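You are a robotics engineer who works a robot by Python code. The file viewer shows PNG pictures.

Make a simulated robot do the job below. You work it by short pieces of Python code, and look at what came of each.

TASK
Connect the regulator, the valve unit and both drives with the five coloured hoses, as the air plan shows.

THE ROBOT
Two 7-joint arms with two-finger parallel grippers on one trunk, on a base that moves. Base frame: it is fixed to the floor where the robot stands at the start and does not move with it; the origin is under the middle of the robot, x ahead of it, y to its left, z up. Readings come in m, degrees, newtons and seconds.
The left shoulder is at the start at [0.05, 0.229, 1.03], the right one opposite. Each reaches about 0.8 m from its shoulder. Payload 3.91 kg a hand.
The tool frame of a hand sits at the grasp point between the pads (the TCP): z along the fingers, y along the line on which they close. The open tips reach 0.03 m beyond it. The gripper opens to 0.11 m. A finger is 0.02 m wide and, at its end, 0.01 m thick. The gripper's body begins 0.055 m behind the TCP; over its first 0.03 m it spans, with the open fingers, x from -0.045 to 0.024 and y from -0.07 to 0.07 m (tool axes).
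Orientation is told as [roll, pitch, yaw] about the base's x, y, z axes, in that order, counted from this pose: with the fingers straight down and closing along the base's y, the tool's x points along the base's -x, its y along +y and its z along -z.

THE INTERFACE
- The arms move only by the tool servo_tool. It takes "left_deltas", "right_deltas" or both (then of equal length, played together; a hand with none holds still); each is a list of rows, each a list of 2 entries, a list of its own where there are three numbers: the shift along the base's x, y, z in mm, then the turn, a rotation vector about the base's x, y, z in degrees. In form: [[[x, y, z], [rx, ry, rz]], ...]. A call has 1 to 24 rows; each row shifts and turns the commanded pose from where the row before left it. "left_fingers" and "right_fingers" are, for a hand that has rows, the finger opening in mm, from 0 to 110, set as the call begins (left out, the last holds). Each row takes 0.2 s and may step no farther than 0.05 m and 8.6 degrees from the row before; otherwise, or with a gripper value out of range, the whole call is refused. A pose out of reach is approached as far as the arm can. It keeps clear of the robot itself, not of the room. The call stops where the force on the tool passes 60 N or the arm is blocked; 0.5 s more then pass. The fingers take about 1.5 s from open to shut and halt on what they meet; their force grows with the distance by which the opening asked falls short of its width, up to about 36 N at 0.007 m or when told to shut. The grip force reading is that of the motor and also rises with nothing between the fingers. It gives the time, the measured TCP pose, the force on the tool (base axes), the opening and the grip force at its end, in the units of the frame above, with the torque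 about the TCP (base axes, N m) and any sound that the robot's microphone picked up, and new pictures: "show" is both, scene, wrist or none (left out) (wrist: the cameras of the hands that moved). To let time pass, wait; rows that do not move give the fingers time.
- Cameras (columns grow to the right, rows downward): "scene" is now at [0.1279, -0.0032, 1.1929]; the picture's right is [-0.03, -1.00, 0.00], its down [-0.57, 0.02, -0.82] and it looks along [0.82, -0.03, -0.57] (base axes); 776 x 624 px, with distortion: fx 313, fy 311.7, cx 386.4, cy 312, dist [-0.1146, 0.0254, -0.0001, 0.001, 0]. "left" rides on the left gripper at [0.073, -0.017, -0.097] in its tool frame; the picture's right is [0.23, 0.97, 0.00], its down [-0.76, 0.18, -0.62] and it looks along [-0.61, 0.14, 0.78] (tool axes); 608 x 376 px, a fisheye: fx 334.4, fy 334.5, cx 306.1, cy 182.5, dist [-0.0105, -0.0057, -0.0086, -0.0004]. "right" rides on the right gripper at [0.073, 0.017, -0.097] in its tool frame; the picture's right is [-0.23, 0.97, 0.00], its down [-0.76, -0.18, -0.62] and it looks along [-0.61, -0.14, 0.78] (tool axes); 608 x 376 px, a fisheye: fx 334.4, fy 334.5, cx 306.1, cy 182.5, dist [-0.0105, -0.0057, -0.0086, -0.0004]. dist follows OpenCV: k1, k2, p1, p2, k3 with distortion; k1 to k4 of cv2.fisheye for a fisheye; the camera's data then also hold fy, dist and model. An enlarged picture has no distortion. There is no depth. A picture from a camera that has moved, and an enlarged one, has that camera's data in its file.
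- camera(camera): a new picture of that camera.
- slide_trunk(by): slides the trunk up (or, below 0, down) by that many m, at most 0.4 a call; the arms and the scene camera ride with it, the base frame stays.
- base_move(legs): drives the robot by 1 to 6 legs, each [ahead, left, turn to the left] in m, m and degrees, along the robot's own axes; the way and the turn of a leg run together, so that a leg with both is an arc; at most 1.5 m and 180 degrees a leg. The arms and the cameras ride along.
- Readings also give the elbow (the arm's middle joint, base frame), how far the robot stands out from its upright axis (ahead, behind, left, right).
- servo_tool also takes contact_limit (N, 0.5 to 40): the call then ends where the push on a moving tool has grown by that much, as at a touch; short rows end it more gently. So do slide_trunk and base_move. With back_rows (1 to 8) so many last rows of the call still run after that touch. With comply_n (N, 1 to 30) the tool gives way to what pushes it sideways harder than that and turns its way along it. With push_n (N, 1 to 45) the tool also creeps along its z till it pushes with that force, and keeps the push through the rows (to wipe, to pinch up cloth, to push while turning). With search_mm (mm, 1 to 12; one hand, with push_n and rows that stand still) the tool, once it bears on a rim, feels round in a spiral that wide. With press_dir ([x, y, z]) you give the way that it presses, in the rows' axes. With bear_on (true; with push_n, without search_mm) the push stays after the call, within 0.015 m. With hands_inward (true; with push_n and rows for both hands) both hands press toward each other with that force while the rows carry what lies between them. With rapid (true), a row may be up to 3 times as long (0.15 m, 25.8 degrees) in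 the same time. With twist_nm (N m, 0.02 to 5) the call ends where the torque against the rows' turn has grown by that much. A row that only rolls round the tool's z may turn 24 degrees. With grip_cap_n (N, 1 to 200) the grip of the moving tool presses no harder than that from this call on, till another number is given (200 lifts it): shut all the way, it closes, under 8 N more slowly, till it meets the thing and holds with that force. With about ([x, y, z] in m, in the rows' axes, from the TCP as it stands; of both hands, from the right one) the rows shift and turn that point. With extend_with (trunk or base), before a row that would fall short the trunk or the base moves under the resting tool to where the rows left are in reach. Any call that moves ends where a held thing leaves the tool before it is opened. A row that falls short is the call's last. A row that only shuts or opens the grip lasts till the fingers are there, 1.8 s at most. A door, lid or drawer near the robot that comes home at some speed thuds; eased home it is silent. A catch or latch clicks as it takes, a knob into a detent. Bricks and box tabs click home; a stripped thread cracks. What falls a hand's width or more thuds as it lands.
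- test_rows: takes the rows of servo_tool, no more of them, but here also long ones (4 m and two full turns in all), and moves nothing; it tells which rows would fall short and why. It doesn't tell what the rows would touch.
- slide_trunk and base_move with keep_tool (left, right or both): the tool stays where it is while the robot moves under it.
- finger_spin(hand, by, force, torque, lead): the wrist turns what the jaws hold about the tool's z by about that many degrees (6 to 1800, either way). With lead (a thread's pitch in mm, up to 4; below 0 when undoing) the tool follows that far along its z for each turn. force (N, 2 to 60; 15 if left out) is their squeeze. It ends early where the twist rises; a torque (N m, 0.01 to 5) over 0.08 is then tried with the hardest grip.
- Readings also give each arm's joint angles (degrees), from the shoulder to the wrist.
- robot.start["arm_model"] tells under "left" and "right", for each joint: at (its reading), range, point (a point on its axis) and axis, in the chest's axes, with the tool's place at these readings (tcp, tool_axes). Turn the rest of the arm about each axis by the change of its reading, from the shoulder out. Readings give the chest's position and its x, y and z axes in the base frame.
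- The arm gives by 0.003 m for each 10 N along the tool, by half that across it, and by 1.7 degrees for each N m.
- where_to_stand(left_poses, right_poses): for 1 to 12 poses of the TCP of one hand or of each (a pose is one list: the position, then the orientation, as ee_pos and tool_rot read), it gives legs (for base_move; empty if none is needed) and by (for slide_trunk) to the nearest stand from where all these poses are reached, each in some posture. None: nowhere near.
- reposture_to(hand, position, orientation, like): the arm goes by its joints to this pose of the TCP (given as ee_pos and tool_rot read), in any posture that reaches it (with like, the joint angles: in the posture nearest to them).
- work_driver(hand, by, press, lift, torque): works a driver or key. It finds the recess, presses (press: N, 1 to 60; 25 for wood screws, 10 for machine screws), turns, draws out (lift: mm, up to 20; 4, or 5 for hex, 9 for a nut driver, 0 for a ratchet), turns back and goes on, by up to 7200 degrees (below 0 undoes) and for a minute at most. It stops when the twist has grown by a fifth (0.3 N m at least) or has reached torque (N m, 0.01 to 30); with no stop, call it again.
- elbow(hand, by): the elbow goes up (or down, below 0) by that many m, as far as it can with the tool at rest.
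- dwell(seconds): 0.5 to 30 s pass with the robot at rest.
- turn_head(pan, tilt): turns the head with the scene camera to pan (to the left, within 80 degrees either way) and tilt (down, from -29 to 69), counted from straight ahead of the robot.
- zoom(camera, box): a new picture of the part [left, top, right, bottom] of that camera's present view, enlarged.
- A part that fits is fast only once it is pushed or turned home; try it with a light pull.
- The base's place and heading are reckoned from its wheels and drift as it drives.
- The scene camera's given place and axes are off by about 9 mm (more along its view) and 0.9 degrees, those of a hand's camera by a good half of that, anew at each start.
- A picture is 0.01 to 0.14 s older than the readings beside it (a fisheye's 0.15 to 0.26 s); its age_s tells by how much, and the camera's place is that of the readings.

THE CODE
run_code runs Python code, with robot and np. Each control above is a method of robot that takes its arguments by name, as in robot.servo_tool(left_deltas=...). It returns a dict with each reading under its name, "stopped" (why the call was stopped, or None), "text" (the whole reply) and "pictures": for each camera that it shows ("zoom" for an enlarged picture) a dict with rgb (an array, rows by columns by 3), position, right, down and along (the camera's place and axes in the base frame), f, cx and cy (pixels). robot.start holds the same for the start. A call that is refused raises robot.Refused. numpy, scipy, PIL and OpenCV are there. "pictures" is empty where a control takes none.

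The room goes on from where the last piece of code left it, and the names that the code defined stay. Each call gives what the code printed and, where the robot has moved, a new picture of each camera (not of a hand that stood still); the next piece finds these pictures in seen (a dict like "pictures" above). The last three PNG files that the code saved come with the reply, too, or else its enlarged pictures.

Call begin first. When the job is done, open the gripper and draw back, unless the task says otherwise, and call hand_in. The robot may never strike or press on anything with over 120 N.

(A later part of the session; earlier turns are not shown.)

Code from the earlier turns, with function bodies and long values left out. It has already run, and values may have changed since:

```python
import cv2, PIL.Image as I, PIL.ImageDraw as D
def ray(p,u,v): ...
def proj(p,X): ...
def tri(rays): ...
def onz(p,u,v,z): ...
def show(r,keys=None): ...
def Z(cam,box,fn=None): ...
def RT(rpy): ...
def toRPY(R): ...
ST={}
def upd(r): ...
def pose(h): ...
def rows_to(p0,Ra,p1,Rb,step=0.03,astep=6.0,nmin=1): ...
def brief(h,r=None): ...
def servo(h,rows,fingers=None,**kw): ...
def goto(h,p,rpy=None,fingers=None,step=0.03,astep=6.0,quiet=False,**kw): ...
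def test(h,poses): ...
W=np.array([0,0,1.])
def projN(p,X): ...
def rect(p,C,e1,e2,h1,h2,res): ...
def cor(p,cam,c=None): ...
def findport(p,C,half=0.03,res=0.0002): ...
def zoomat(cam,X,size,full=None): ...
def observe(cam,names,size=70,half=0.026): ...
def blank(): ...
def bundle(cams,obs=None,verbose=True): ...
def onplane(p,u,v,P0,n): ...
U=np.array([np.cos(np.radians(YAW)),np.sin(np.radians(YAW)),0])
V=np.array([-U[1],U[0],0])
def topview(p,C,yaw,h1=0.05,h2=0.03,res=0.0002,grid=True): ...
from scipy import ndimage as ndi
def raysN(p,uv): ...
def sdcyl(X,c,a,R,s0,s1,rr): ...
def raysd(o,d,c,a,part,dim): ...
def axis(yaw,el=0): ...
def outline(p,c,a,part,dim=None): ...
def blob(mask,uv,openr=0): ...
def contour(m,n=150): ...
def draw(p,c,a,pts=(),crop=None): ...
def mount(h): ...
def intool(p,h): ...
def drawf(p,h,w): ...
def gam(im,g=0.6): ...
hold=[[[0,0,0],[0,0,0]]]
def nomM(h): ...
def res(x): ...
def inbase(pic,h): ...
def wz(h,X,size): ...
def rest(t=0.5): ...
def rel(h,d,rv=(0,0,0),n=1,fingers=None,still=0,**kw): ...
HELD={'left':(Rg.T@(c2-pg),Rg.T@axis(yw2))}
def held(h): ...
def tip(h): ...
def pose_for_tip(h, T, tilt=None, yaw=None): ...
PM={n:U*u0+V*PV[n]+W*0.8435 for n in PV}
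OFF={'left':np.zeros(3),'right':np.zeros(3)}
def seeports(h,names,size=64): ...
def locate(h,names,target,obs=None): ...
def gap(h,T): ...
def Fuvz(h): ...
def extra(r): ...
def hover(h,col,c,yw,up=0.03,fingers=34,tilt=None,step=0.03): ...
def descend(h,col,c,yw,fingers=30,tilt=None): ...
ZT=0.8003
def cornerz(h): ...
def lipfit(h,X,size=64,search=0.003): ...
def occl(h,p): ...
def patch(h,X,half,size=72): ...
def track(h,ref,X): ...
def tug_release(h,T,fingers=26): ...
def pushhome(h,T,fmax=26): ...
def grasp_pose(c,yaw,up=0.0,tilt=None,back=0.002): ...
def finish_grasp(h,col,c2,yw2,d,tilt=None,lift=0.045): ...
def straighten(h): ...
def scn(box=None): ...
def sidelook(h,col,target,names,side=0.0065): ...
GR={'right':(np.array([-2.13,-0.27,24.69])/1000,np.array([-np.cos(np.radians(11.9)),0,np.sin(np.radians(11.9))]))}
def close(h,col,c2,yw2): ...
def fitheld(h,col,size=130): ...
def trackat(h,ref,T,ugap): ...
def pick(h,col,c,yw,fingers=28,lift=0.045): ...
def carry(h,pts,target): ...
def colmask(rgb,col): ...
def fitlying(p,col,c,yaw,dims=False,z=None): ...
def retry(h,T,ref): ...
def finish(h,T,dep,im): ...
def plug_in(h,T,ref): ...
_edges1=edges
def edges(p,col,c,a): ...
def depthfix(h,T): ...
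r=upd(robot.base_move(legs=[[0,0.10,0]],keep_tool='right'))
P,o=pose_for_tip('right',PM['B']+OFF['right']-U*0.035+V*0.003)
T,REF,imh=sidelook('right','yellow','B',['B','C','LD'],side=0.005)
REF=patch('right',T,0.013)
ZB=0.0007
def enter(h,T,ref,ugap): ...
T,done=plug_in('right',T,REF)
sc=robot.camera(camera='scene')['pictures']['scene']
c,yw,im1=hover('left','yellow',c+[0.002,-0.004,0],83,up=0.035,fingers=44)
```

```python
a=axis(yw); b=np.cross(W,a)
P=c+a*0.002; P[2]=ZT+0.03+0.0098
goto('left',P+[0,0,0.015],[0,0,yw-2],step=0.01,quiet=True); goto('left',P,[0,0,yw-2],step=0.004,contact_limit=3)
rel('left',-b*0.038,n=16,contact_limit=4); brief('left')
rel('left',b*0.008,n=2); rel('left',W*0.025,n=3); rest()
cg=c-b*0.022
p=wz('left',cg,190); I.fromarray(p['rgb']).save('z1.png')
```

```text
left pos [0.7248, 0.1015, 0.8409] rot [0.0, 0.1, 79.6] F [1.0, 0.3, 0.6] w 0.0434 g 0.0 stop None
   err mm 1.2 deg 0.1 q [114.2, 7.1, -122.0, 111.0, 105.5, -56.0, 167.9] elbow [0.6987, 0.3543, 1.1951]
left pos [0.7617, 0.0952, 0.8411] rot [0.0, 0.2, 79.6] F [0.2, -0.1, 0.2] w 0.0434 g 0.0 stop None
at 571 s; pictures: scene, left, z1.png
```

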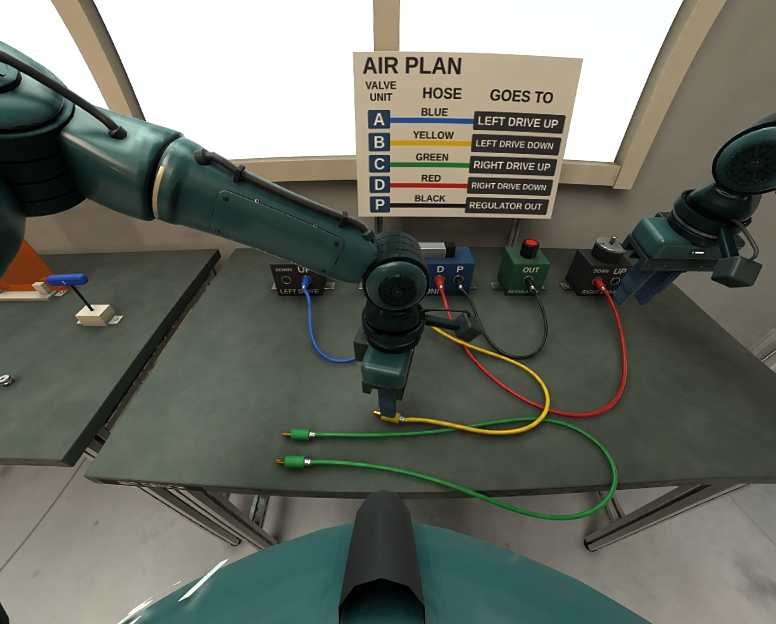

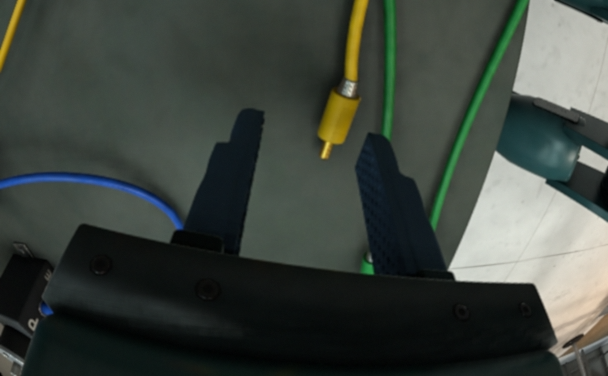

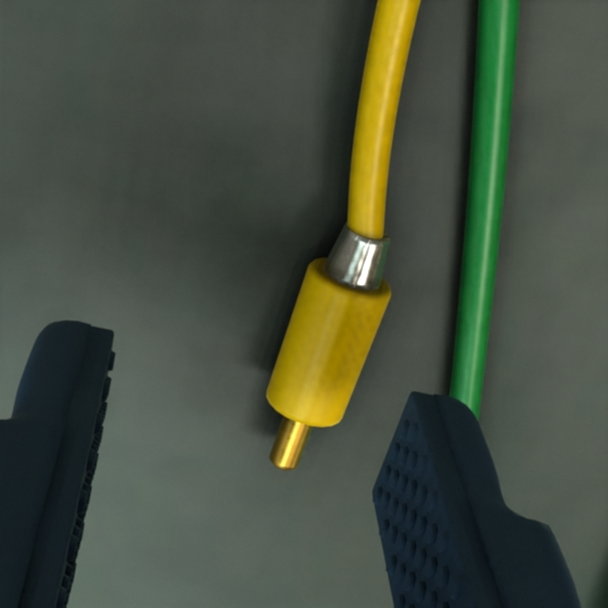

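```python
c=onz(p,330,345,0.808); c,yw,im0=fitlying(p,'yellow',c,76)
c,yw,im1=hover('left','yellow',c,yw,up=0.022,fingers=30)
c2,yw2,im2,d=descend('left','yellow',c-np.cross(W,axis(yw))*0.0008,yw,fingers=22); print(cornerz('left'))
I.fromarray(np.hstack([im1,im2])).save('z1.png')
```

```text
plug [0.7395 0.0978 0.8078] yaw 77.2 med 0.08
plug [0.7384 0.0956 0.8078] yaw 77.3 med 0.14
left pos [0.7391, 0.0884, 0.8545] rot [-0.3, -12.0, 77.0] F [0.0, -0.3, 0.5] w 0.0215 g 0.1 stop None
   err mm 3.2 deg 0.5 q [117.0, -2.8, -121.7, 102.9, 110.1, -66.3, 165.2] elbow [0.6948, 0.2983, 1.2073]
left pos [0.7359, 0.0908, 0.8353] rot [0.4, -12.0, 77.3] F [0.2, -1.1, 2.1] w 0.0215 g 0.2 stop None
   err mm 3.2 deg 0.4 q [114.9, -3.6, -123.2, 102.6, 108.7, -64.9, 166.3] elbow [0.6958, 0.2949, 1.194]
STOPPED stopped in row 2 (left hand): the force on the tool changed by as much as was asked; the commanded pose now lies on the row's line, as far along as the tool got
left pos [0.7358, 0.0904, 0.8354] rot [0.4, -12.0, 77.3] F [0.5, 0.6, 0.8] w 0.0215 g 0.0 stop None
Traceback (most recent call last):
  File "code77", line 4, in <module>
    c2,yw2,im2,d=descend('left','yellow',c-np.cross(W,axis(yw))*0.0008,yw,fingers=22); print(cornerz('left'))
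                 ~~~~~~~^^^^^^^^^^^^^^^^^^^^^^^^^^^^^^^^^^^^^^^^^^^^^^^^^^^^^^^^^^^^^
  File "code35", line 8, in descend
    p=wz(h,c,150); c2,yw2,im=fitlying(p,col,c,yw)
                             ~~~~~~~~^^^^^^^^^^^^
  File "code55", line 25, in fitlying
    cb,cp=edges(p,col,c,axis(yaw)); db,dp=raysN(p,cb),raysN(p,cp)
          ~~~~~^^^^^^^^^^^^^^^^^^^
  File "code67", line 7, in edges
    mb=ndi.binary_dilation(mb,iterations=max(2,r//5))&ndi.binary_fill_holes(colmask(p['rgb'],'yellow'))
       ~~~~~~~~~~~~~~~~~~~^^^^^^^^^^^^^^^^^^^^^^^^^^^
RuntimeError: data type not supported
at 576 s; pictures: scene, left, 968_zoom.png, 973_zoom.png
```

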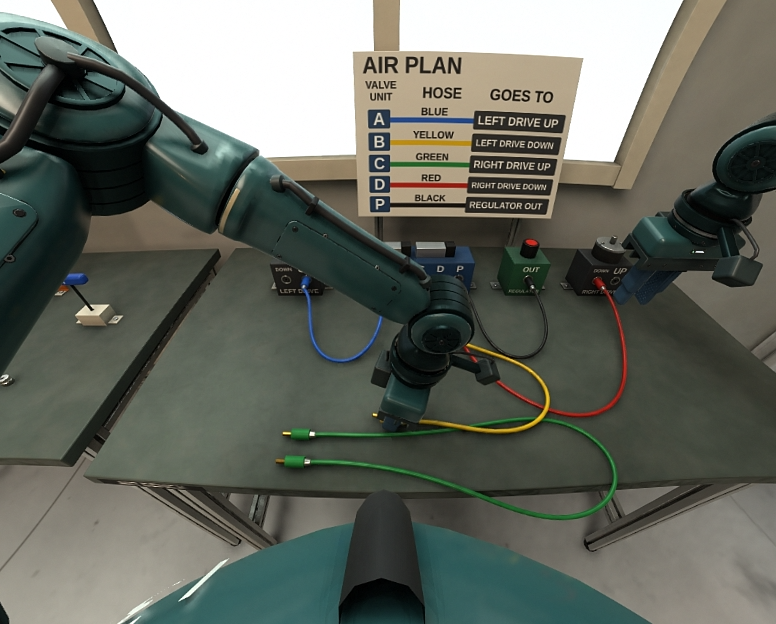

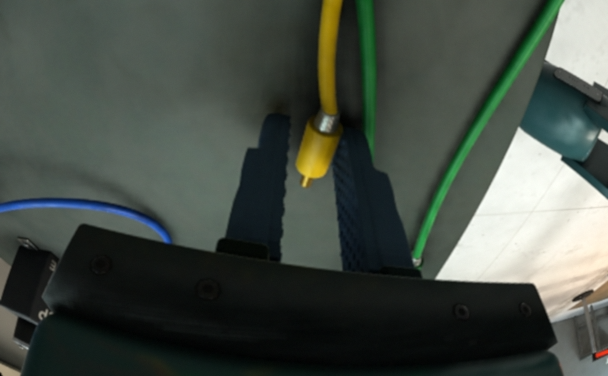

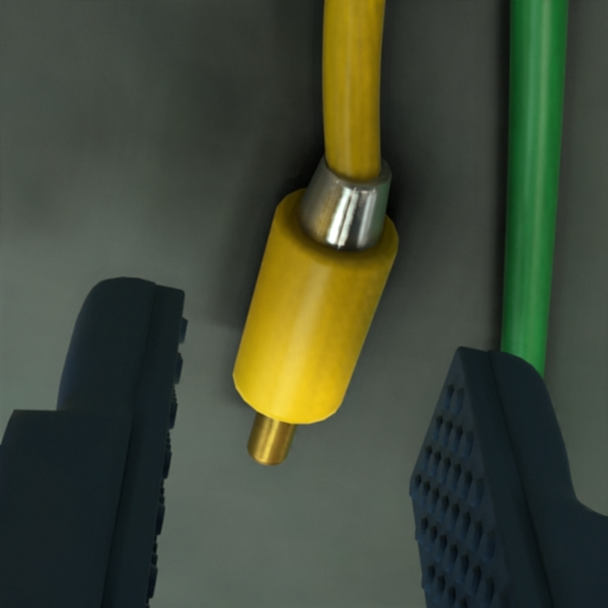

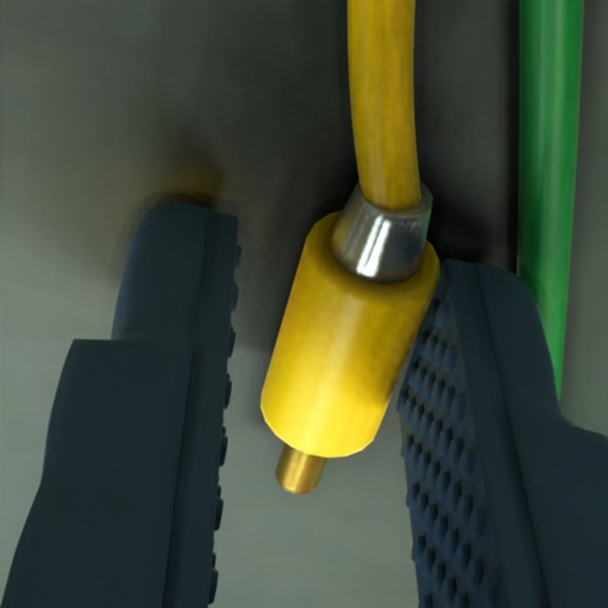

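```python
def edges(p,col,c,a):
    if col!='yellow': return _edges1(p,col,c,a)
    mk=ndi.binary_fill_holes(ndi.binary_closing(colmask(p['rgb'],'gold'),iterations=4)); d=np.linalg.norm(c-p['position']); r=int(0.004/d*p['f'])
    my=ndi.binary_fill_holes(ndi.binary_closing(colmask(p['rgb'],'yellow'),iterations=8))
    mb=blob(my,projN(p,c)[0],r)
    mb=ndi.binary_dilation(mb,iterations=max(2,r//5))&my
    cb=contour(mb)
    pt=onz(p,*cb.mean(0),c[2]); c2=np.array([pt[0],pt[1],c[2]])
    mp=blob(mk&~ndi.binary_dilation(mb,iterations=2),projN(p,c2+a*0.024)[0],4); cp=contour(mp,80)
    db=ndi.distance_transform_edt(~mb); cp=cp[db[cp[:,1].astype(int),cp[:,0].astype(int)]>6]
    return cb,cp
p=wz('left',c,150); c2,yw2,im=fitlying(p,'yellow',c,yw)
P,R=pose('left'); print('plug in tool',R.T@(c2-P)*1000,cornerz('left'))
m=colmask(p['rgb'],'green')
for v in (20,120,220):
    xs=np.where(m[v,450:])[0]+450; print('green in tool',R.T@(onz(p,xs.mean(),v,0.804)-P)*1000,len(xs))
I.fromarray(im).save('z1.png')
```

```text
plug [0.7345 0.0986 0.8078] yaw 77.8 med 0.11
plug in tool [-1.8436  2.8985 28.6294] 0.8039771701728198
green in tool [39.1662 12.3613 23.8633] 56
green in tool [28.9983 16.1673 26.0512] 53
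green in tool [17.381  20.9486 28.554 ] 42
at 576 s; pictures: z1.png
```

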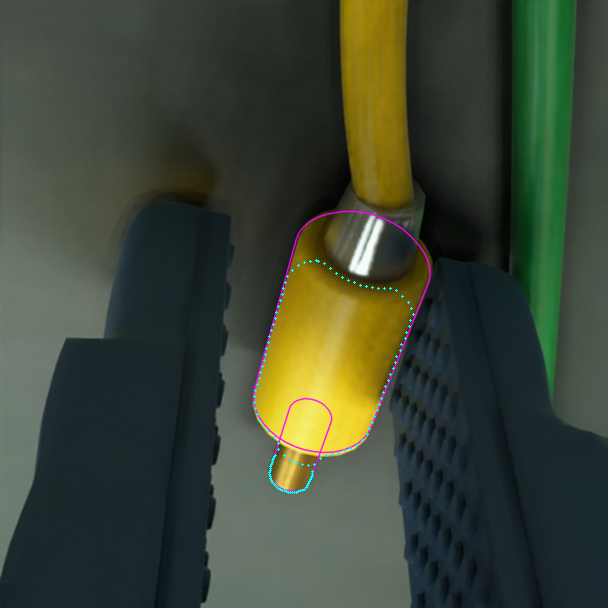

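```python
rel('left',W*0.001); servo('left',hold*5,fingers=17.5)
rel('left',[0,0,-0.008],n=8,contact_limit=2.5); rest(); brief('left'); print(cornerz('left'))
p=wz('left',c2,150); c2,yw2,im=fitlying(p,'yellow',c2,yw2,z=cornerz('left')+0.0077)
P,R=pose('left'); print('plug in tool',R.T@(c2-P)*1000)
I.fromarray(im).save('z1.png')
```

```text
STOPPED stopped in row 7 (left hand): the force on the tool changed by as much as was asked; the commanded pose now lies on the row's line, as far along as the tool got
left pos [0.7376, 0.0892, 0.8314] rot [0.4, -11.7, 77.3] F [-0.1, -0.5, -0.3] w 0.0176 g 0.1 stop None
0.7999961586168566
plug [0.7382 0.0975 0.8077] yaw 77.5 med 0.16
plug in tool [-3.2513  1.0645 24.8881]
at 580 s; pictures: scene, left, z1.png
```

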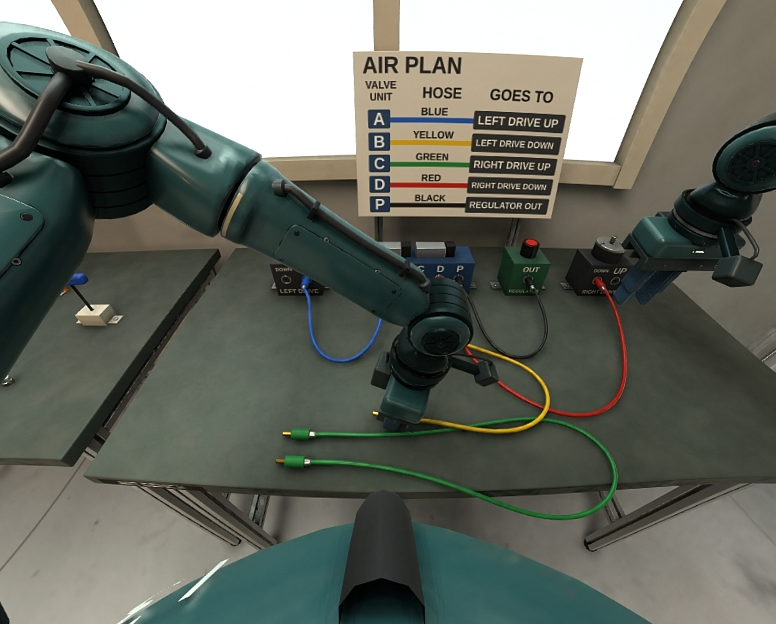

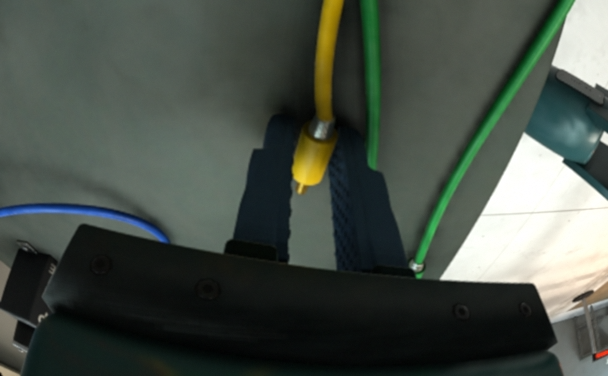

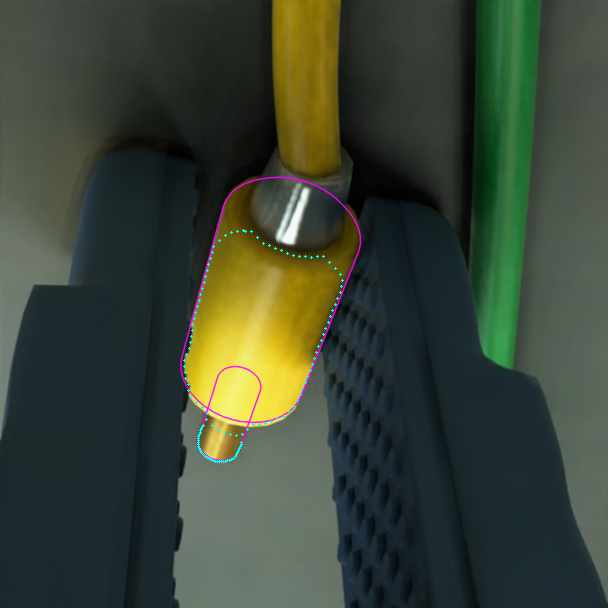

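```python
pg,Rg=pose('left'); HELD['left']=(Rg.T@(c2-pg),Rg.T@axis(yw2)); GR['left']=HELD['left']
servo('left',hold*6,fingers=0); brief('left')
rel('left',W*0.045,n=5); rest(); HELD['left']=(HELD['left'][0]*[1,0,1],HELD['left'][1]); HELD['left'],im=fitheld('left','yellow'); I.fromarray(im).save('z0.png')
ims=[]
for p_,y in [([0.78,0.22,0.90],65),([0.86,0.32,0.90],30)]:
    goto('left',p_,[0,-12,y],step=0.015,astep=4,quiet=True); ims.append(scn([200,220,660,540]))
OFF['left']=np.array([-0.001,0.001,0.002])
carry('left',[],'LD')
I.fromarray(np.hstack(ims)).save('z1.png')
```

```text
left pos [0.7376, 0.0892, 0.8314] rot [0.5, -11.8, 77.4] F [0.2, -0.4, -0.4] w 0.0135 g 35.7 stop None
held mm [-3.33 -0.26 24.92] tilt 11.7 tip moved since grasp [-0.08 -1.39  0.03]
at 591 s; pictures: scene, left, z0.png, z1.png
```

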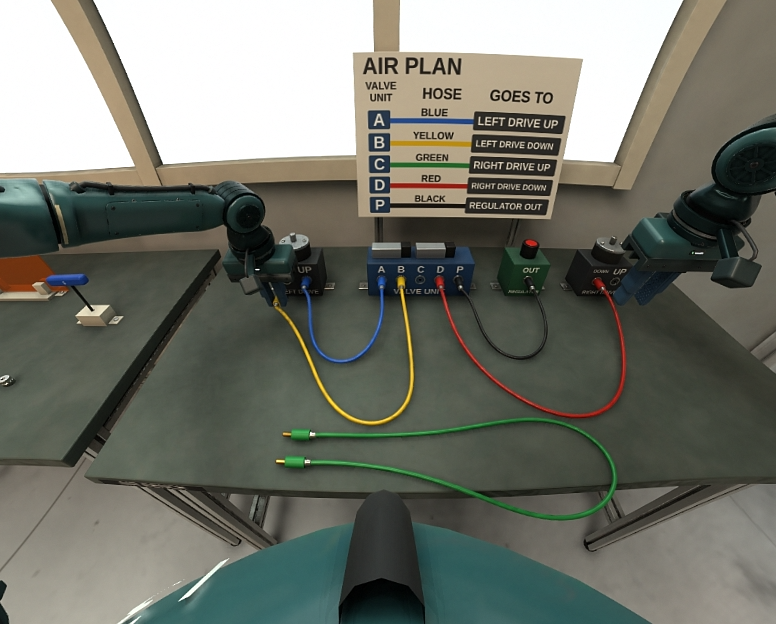

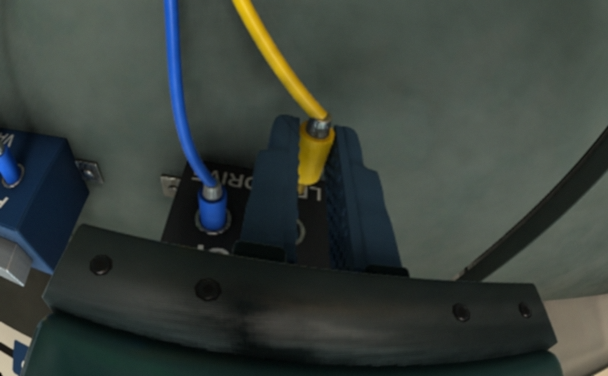

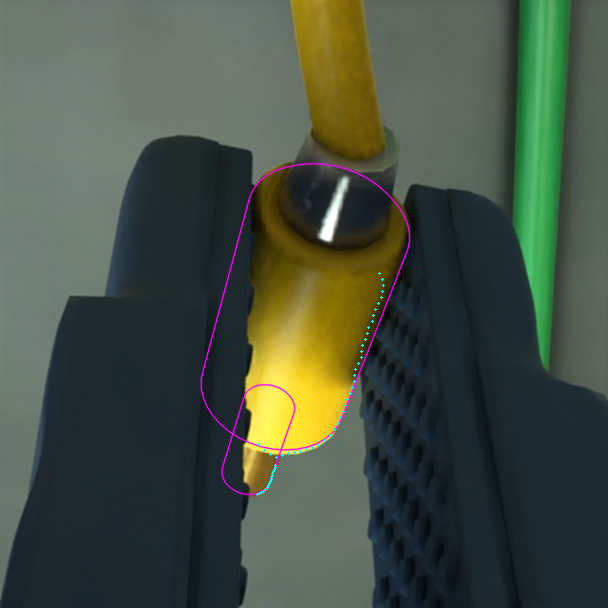

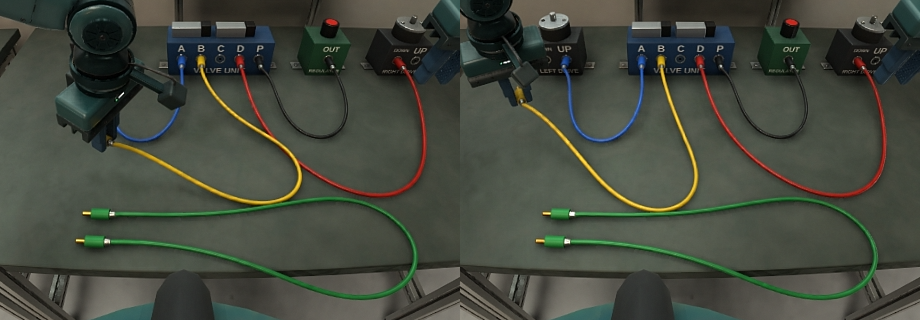

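```python
T,REF,imh=sidelook('left','yellow','LD',['LD'],side=0.0075)
T=depthfix('left',T); REF=patch('left',T,0.013)
I.fromarray(np.hstack([imh,cv2.resize(gam(REF[2],0.7),(608,608))])).save('z2.png')
print(robot.test_rows(left_deltas=[[list(map(float,U*15)),[0,0,0]]]*3)['text'])
T,done=plug_in('left',T,REF); print(done)
```

```text
held mm [-3.47 -0.06 24.86] tilt 11.6 tip moved since grasp [-0.23 -1.18 -0.09]
ports {'LD': (np.float64(0.0), np.float64(3.87))} off [-1.5  0.5  1.1] rot [0. 0. 0.]
tip->hole u,v,z mm [16.03  8.09 -0.24]
lip [3.854 3.854 3.853] shift u,z -0.69 0.49
every row is in reach
track score 1.00 shift v,z mm -0.0 -0.0
tip->hole u,v,z mm [15.34  7.96  0.25]
track score 0.97 shift v,z mm 0.1 2.0
tip->hole u,v,z mm [ 8.   -0.76  0.55]
track score 0.95 shift v,z mm -0.7 -0.7
tip->hole u,v,z mm [ 4.   -0.28 -0.85]
tip->hole u,v,z mm [-6.33 -1.17  0.94]
F [-5.4  0.2 -2.2]
depth 6.3
0 depth 8.1 [-3.6 -0.4 -2.4] []
1 depth 9.3 [-6.2 -0.2 -0.5] []
2 depth 9.7 [-7.2  0.3 -0.9] []
3 depth 9.8 [-9.6  0.4 -0.3] []
4 depth 10.3 [-11.2   0.5  -0.4] []
5 depth 12.0 [-14.1   0.5  -0.1] []
6 depth 13.0 [-11.    0.7  -0.8] []
7 depth 13.4 [-11.7   0.6  -0.9] ['heard: snap']
8 depth 15.5 [-12.7   0.3  -0.3] []
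9 depth 15.6 [-15.9   0.3  -0.2] []
10 depth 15.7 [-17.7   0.6   0. ] []
snap True
pull depth 15.6 [-3.3  0.1 -2. ] []
pull depth 15.5 [-0.2 -0.2 -2.8] []
pull depth 15.7 [ 2.6 -0.4 -3.2] []
pull depth 15.6 [ 5.1 -0.5 -3.4] []
left pos [0.9863, 0.3317, 0.916] rot [-0.4, -11.6, 3.5] F [-0.8, 0.7, 0.1] w 0.0255 g 0.1 stop None
True
at 618 s; pictures: scene, left, z2.png, z1.png
```

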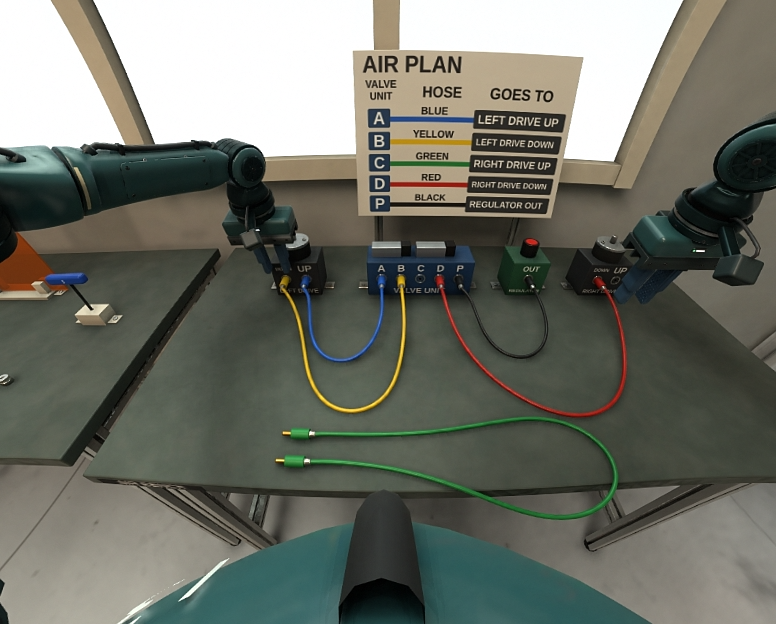

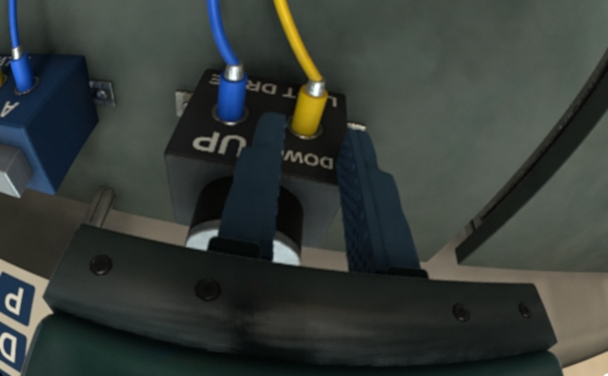

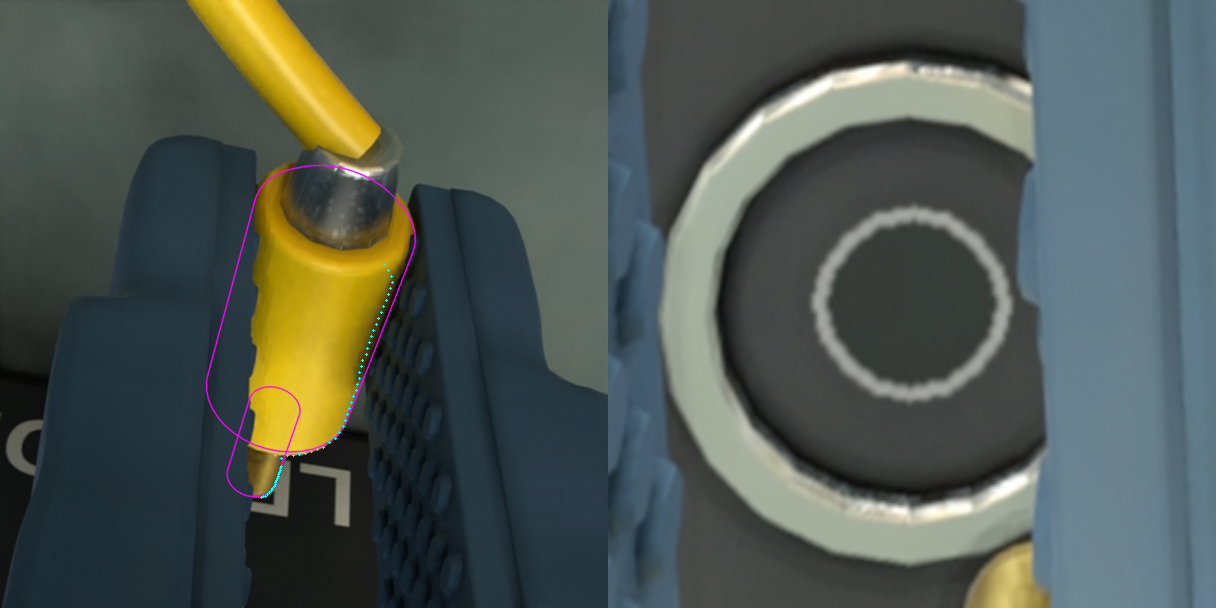

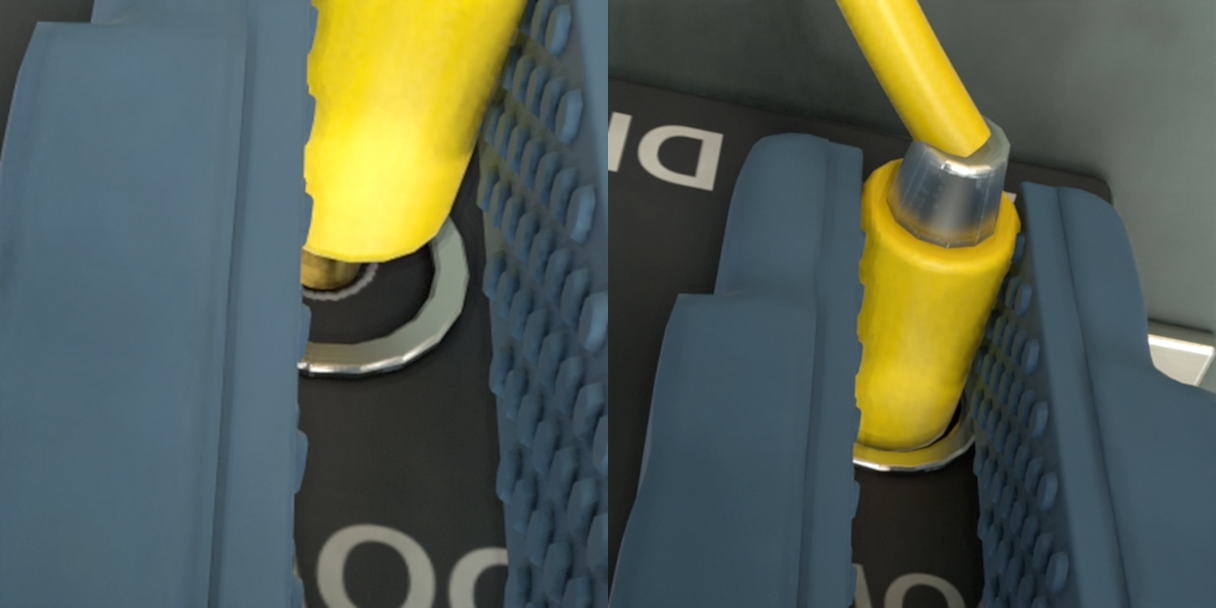

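```python
goto('left',[0.86,0.45,0.98],[0,-12,10],quiet=True); rest()
sc=robot.camera(camera='scene')['pictures']['scene']
gf=onz(sc,300,434,0.808)+[0.004,-0.002,0]; gn=onz(sc,295,461,0.808)+[0.004,-0.002,0]; print(gf,gn)
test('right',[([0.76,0.05,0.95],[0,-12,60]),(gf+[0,-0.007,0.06],[0,-12,92]),(gf+[0,-0.007,0.023],[0,-12,92])])
test('left',[([0.70,0.28,0.95],[0,-12,60]),(gn+[0,-0.007,0.06],[0,-12,92]),(gn+[0,-0.007,0.023],[0,-12,92])])
```

```text
[0.6995 0.222  0.808 ] [0.6607 0.2189 0.808 ]
7 every row is in reach
6 left hand would fall short: row 6 (row 6: joint 3, 7 at its end (1 is at the shoulder); short by 0.007 m and 0.0 degrees; another posture of the arm reaches the last pose; with extend_with the robot looks for a place from which the rows are in reach)
at 620 s; pictures: scene, left
```

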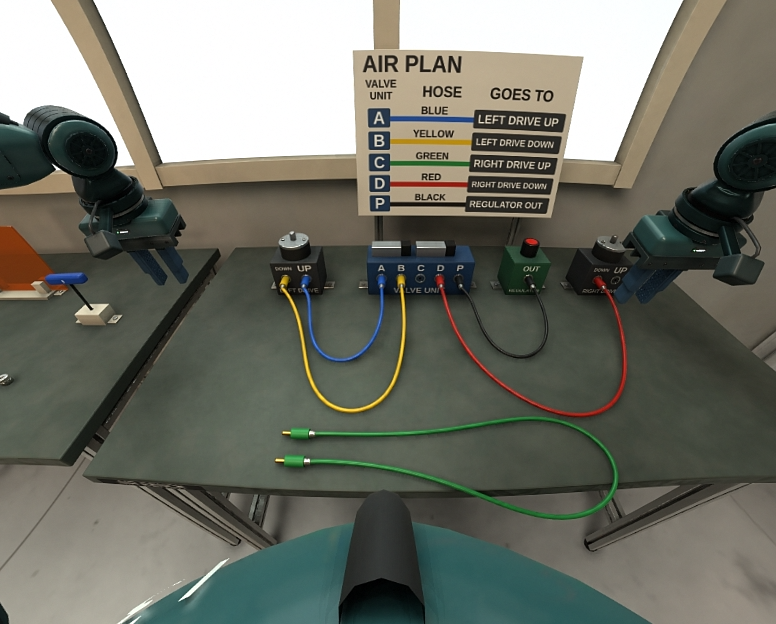

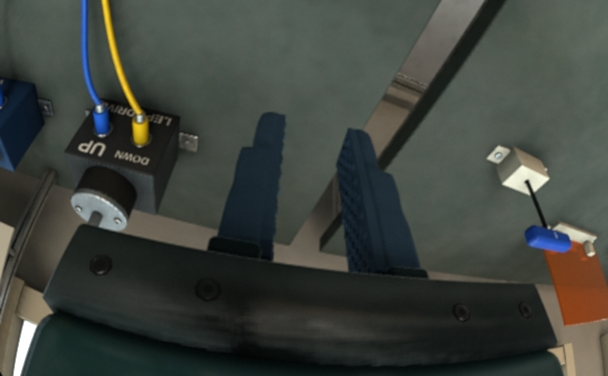

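```python
goto('right',[0.76,0.05,0.95],[0,-12,60],fingers=40,quiet=True)
ok=pick('right','green',gf,92); print(ok, ST['right_joint angles'], ST['right_elbow'])
```

```text
plug [0.7029 0.2226 0.8078] yaw 93.2 med 0.15
STOPPED stopped in row 9 (right hand): the force on the tool changed by as much as was asked; the commanded pose now lies on the row's line, as far along as the tool got
right pos [0.7047, 0.2162, 0.8316] rot [0.0, -12.0, 93.1] F [0.5, 0.4, -0.2] w 0.0285 g 0.1 stop None
plug [0.7011 0.2227 0.8078] yaw 93.3 med 0.13
diff mm [-3.2 -0.6  0.1] dyaw 0.2
plug [0.7016 0.2233 0.8083] yaw 93.2 med 0.13
right pos [0.7011, 0.2167, 0.832] rot [0.0, -12.0, 93.1] F [0.0, 0.1, -0.5] w 0.0136 g 35.9 stop None
HELD [-1.4537 -0.8832 24.5625]
right pos [0.7018, 0.2077, 0.8766] rot [0.0, -12.0, 93.1] F [-0.6, -0.1, -0.1] w 0.0136 g 36.3 stop None
held mm [-1.49 -0.04 24.62] tilt 12.2 tip moved since grasp [-0.01  0.79  0.16]
True [79.2, 4.0, -82.8, 104.2, 79.0, -87.0, 9.6] [0.7509, -0.1258, 1.0177]
at 636 s; pictures: scene, right, z1.png
```

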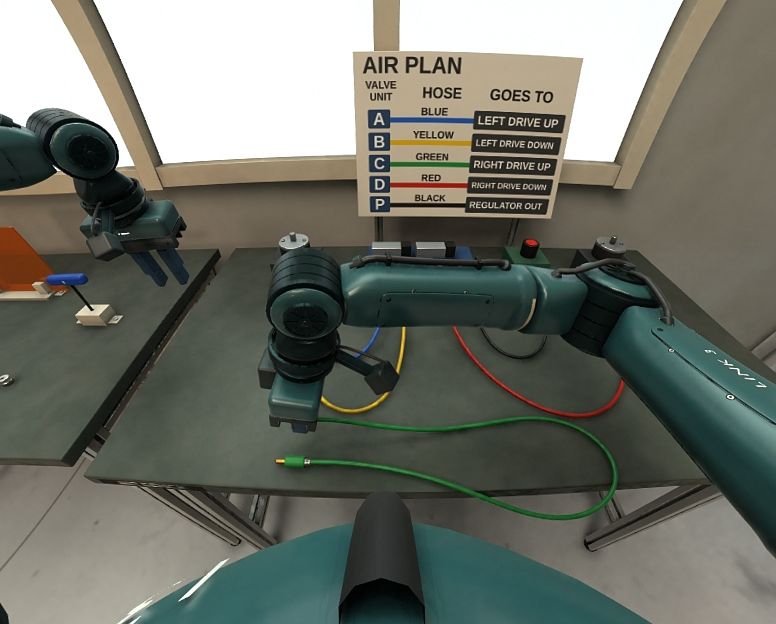

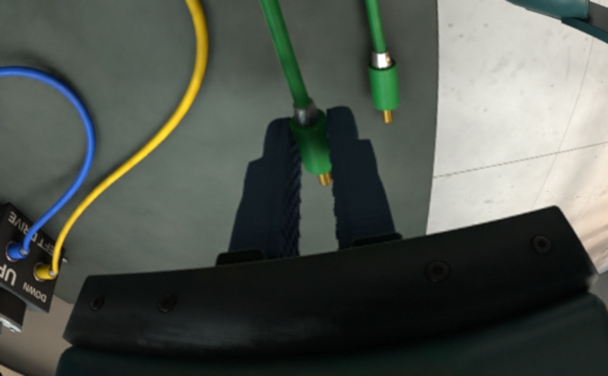

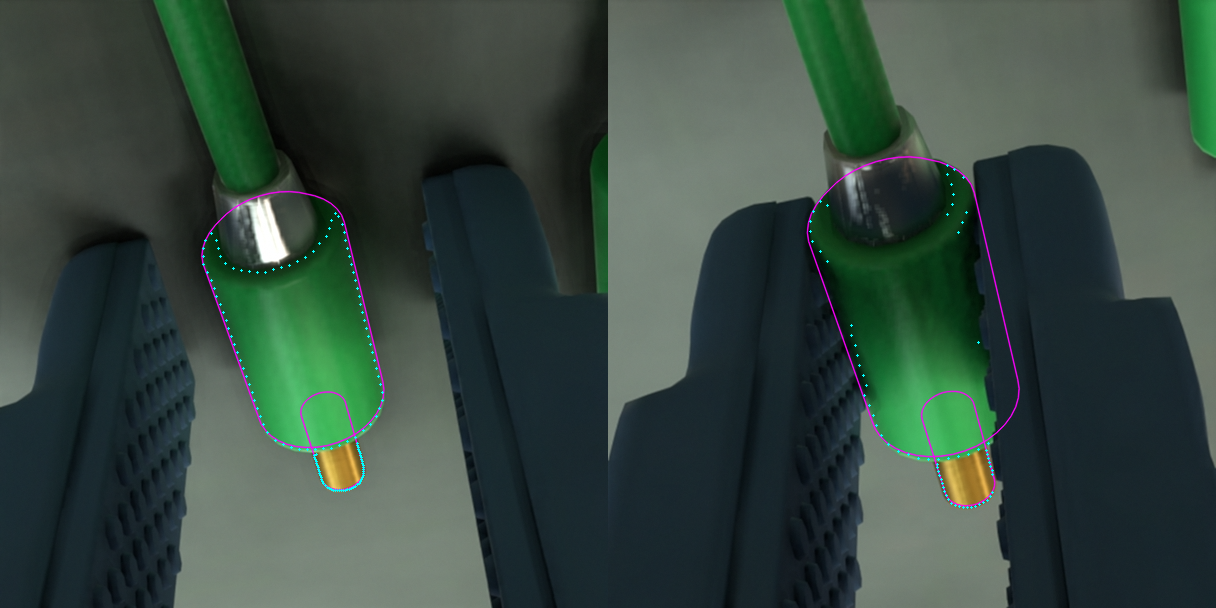

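```python
ims=[]
for p_,y in [([0.82,0.13,0.98],72),([0.92,0.02,1.04],50)]:
    goto('right',p_,[0,-12,y],step=0.015,astep=4,quiet=True); ims.append(scn([200,220,700,560]))
r=upd(robot.base_move(legs=[[0,-0.11,0]])); print(r['stopped'],r['robot x, y, heading'],extra(r)); rest(1.0); brief('right')
I.fromarray(np.hstack(ims)).save('z1.png')
sc=robot.camera(camera='scene')['pictures']['scene']
test('left',[([0.70,0.28,0.95],[0,-12,60]),(gn+[0,-0.007,0.06],[0,-12,92]),(gn+[0,-0.007,0.023],[0,-12,92])])
```

```text
None [0.384, -0.0289, 3.6] []
right pos [0.9269, -0.0856, 1.0369] rot [-0.1, -12.0, 50.0] F [0.1, 0.2, -0.4] w 0.0136 g 36.3 stop None
6 every row is in reach
at 645 s; pictures: scene, right, left, z1.png
```

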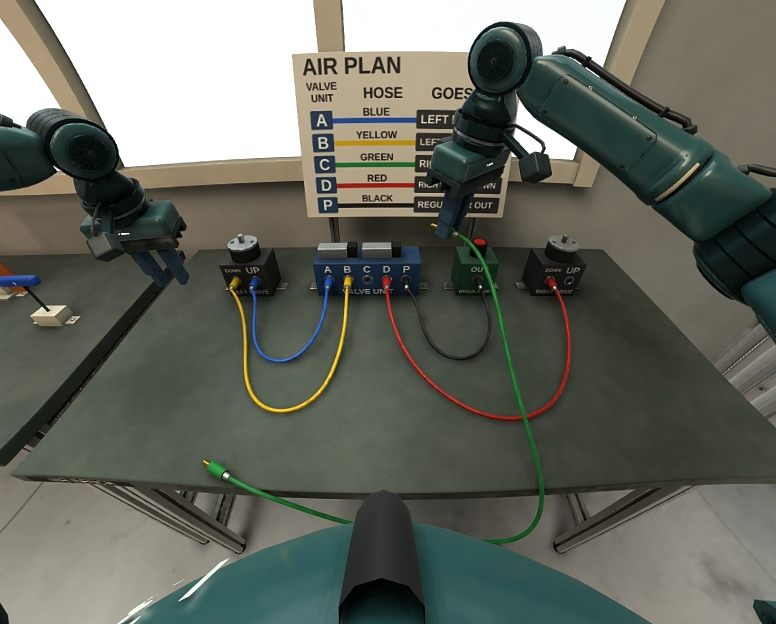

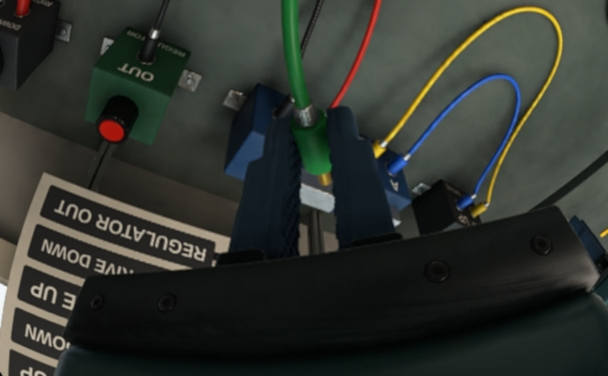

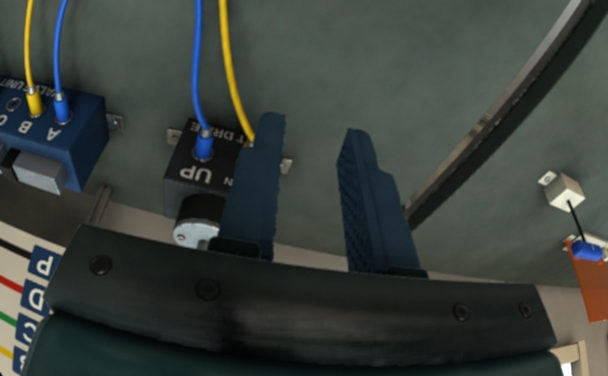

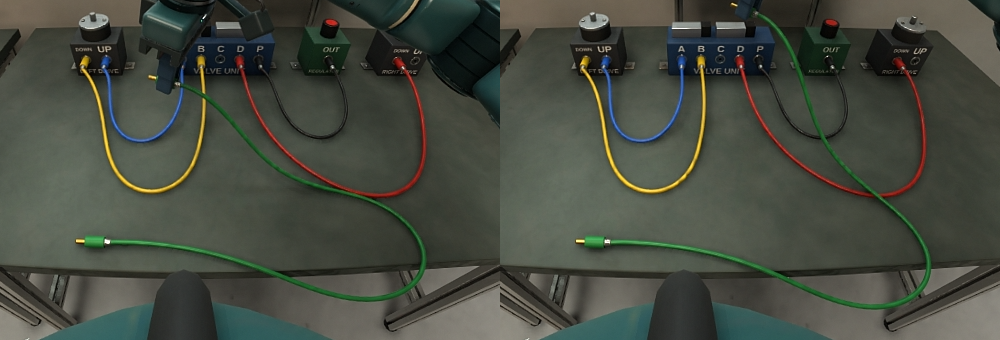

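```python
zs=Z('scene',[185,440,275,510],'z2.png')
c=onz(sc,215,470,0.808)+[0.004,-0.002,0]; t=onz(sc,205,462,0.808)+[0.004,-0.002,0]; yw=np.degrees(np.arctan2(*(t-c)[1::-1])); print(c,yw)
goto('left',[0.70,0.27,0.95],[0,-12,55],fingers=40,quiet=True)
P,o=grasp_pose(c,yw,0.035); goto('left',P,o,quiet=True); rest()
p=wz('left',c,170); c,yw,im=fitlying(p,'green',c,yw); I.fromarray(im).save('z1.png')
```

```text
[0.6455 0.2168 0.808 ] 65.30198460176214
left pos [0.6666, 0.2352, 0.9017] rot [0.1, -12.2, 60.8] F [-0.7, -0.2, -0.7] w 0.0395 g 0.1 stop None
   err mm 49.1 deg 4.5 q [124.6, 60.0, -123.6, 144.0, 89.1, -83.9, 136.5] elbow [0.549, 0.4752, 1.1617]
plug [0.6463 0.2153 0.8078] yaw 70.2 med 0.19
at 649 s; pictures: scene, left, z2.png, z1.png
```

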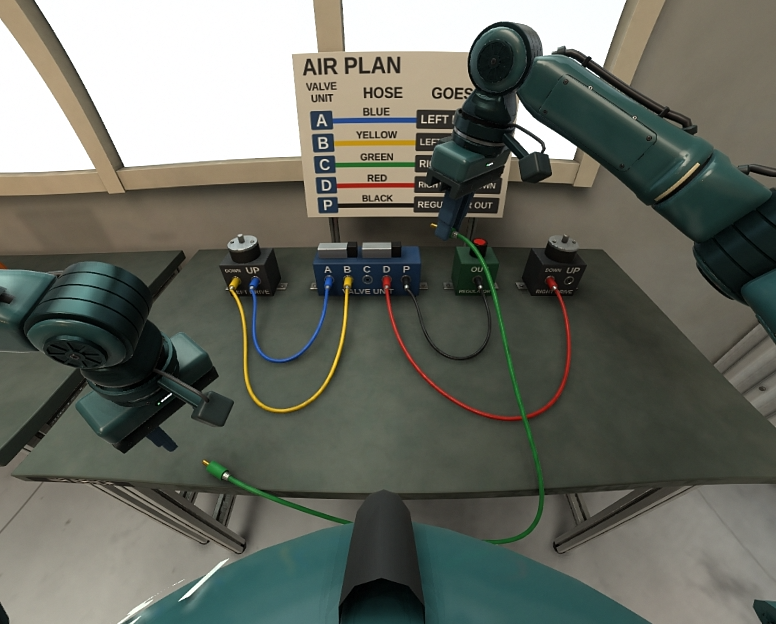

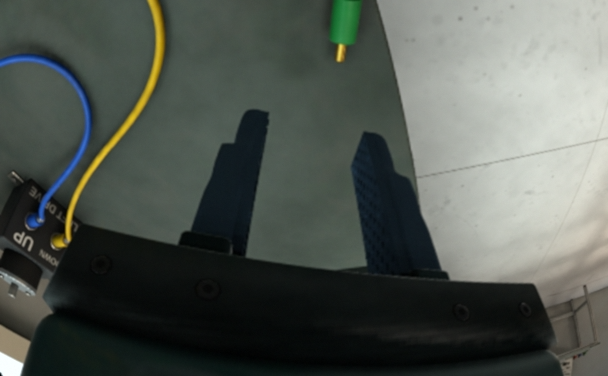

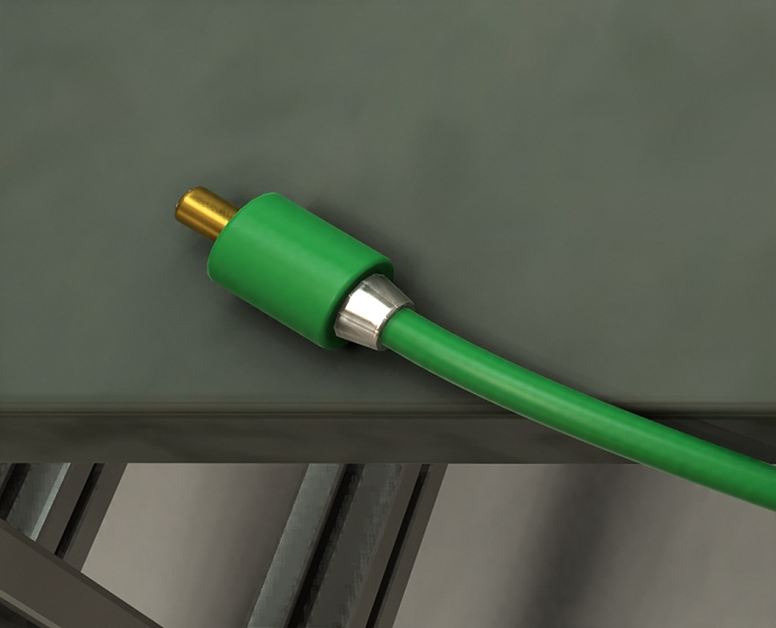

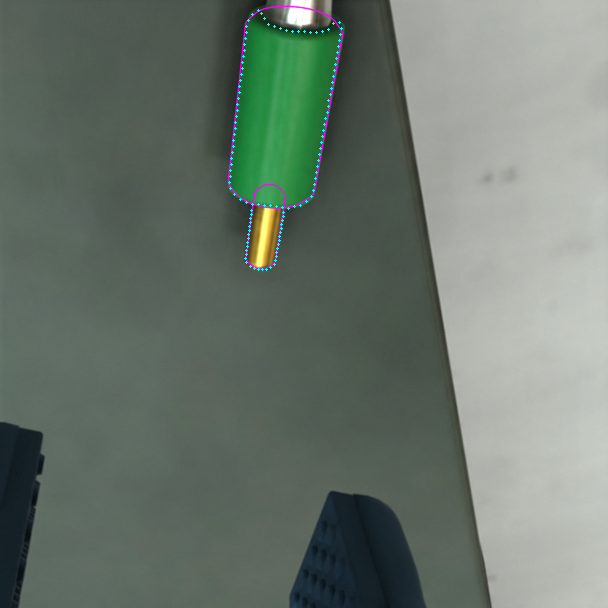

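```python
P,o=grasp_pose(c,yw,0.0); P2,_=grasp_pose(c,yw,0.05)
r=robot.where_to_stand(left_poses=[list(map(float,P))+list(map(float,o)),list(map(float,P2))+list(map(float,o))],right_poses=[list(ST['right_ee_pos'])+list(ST['right_tool_rot'])]); print(r['text'])
test('left',[(P2,o),(P,o)])
print(ST['chest position'],ST['trunk travel left (down, up)'])
```

```text
legs: []
by: 0.1
2 left hand would fall short: row 1, 2 (row 1: joint 4 at its end (1 is at the shoulder); short by 0.037 m and 9.0 degrees; the last pose is in reach with the trunk moved by 0.05 m; with extend_with the robot looks for a place from which the rows are in reach)
[0.3873, -0.0277, 1.0748] [-0.295, 0.208]
at 649 s; pictures: scene
```

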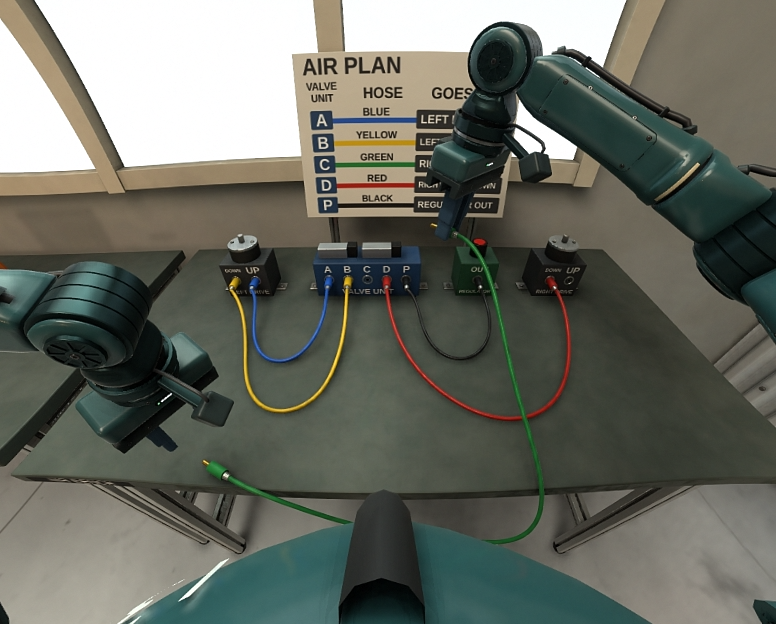

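```python
r=upd(robot.slide_trunk(by=0.12,keep_tool='right')); rest(); brief('left'); brief('right'); print(ST['chest position'])
P,o=grasp_pose(c,yw,0.03)
test('left',[([0.66,0.225,0.92],o),(P,o),(P-[0,0,0.03],o)])
```

```text
left pos [0.6665, 0.2357, 1.0218] rot [0.1, -12.2, 60.8] F [0.4, 0.1, -0.8] w 0.0395 g 0.1 stop None
right pos [0.9275, -0.0859, 1.0375] rot [-0.1, -12.0, 50.0] F [0.0, 0.5, -1.0] w 0.0136 g 36.0 stop None
[0.387, -0.0273, 1.1947]
4 every row is in reach
at 652 s; pictures: scene, left
```

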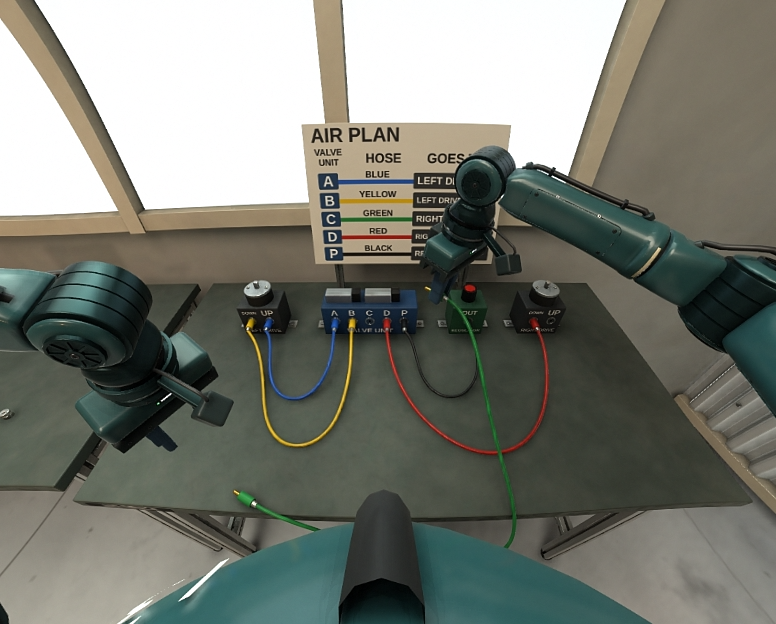

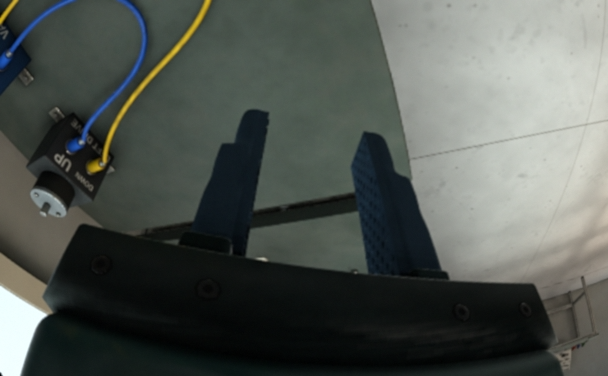

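```python
goto('left',[0.655,0.22,0.92],o,quiet=True,step=0.02)
ok=pick('left','green',c,yw); print(ok, ST['left_joint angles'])
```

```text
plug [0.6459 0.2139 0.8078] yaw 70.0 med 0.15
STOPPED stopped in row 9 (left hand): the force on the tool changed by as much as was asked; the commanded pose now lies on the row's line, as far along as the tool got
left pos [0.6439, 0.2075, 0.8308] rot [-0.1, -11.7, 70.1] F [0.0, -0.4, 0.6] w 0.0275 g 0.1 stop None
plug [0.6459 0.2148 0.8078] yaw 70.2 med 0.14
diff mm [-0.4  0.6  0.9] dyaw 0.1
plug [0.6461 0.2156 0.8071] yaw 70.1 med 0.13
left pos [0.6434, 0.2078, 0.8315] rot [-0.1, -11.7, 70.1] F [-0.6, -0.5, 0.8] w 0.0135 g 35.7 stop None
HELD [-3.4099  0.7696 24.9123]
left pos [0.6411, 0.2023, 0.876] rot [-0.1, -11.7, 70.1] F [0.1, -0.2, -0.1] w 0.0135 g 36.1 stop None
held mm [-3.7  -0.02 24.83] tilt 11.3 tip moved since grasp [-0.33 -0.8  -0.25]
True [78.5, 52.9, -112.6, 139.8, 56.1, -86.6, 158.9]
at 665 s; pictures: scene, left, z1.png
```

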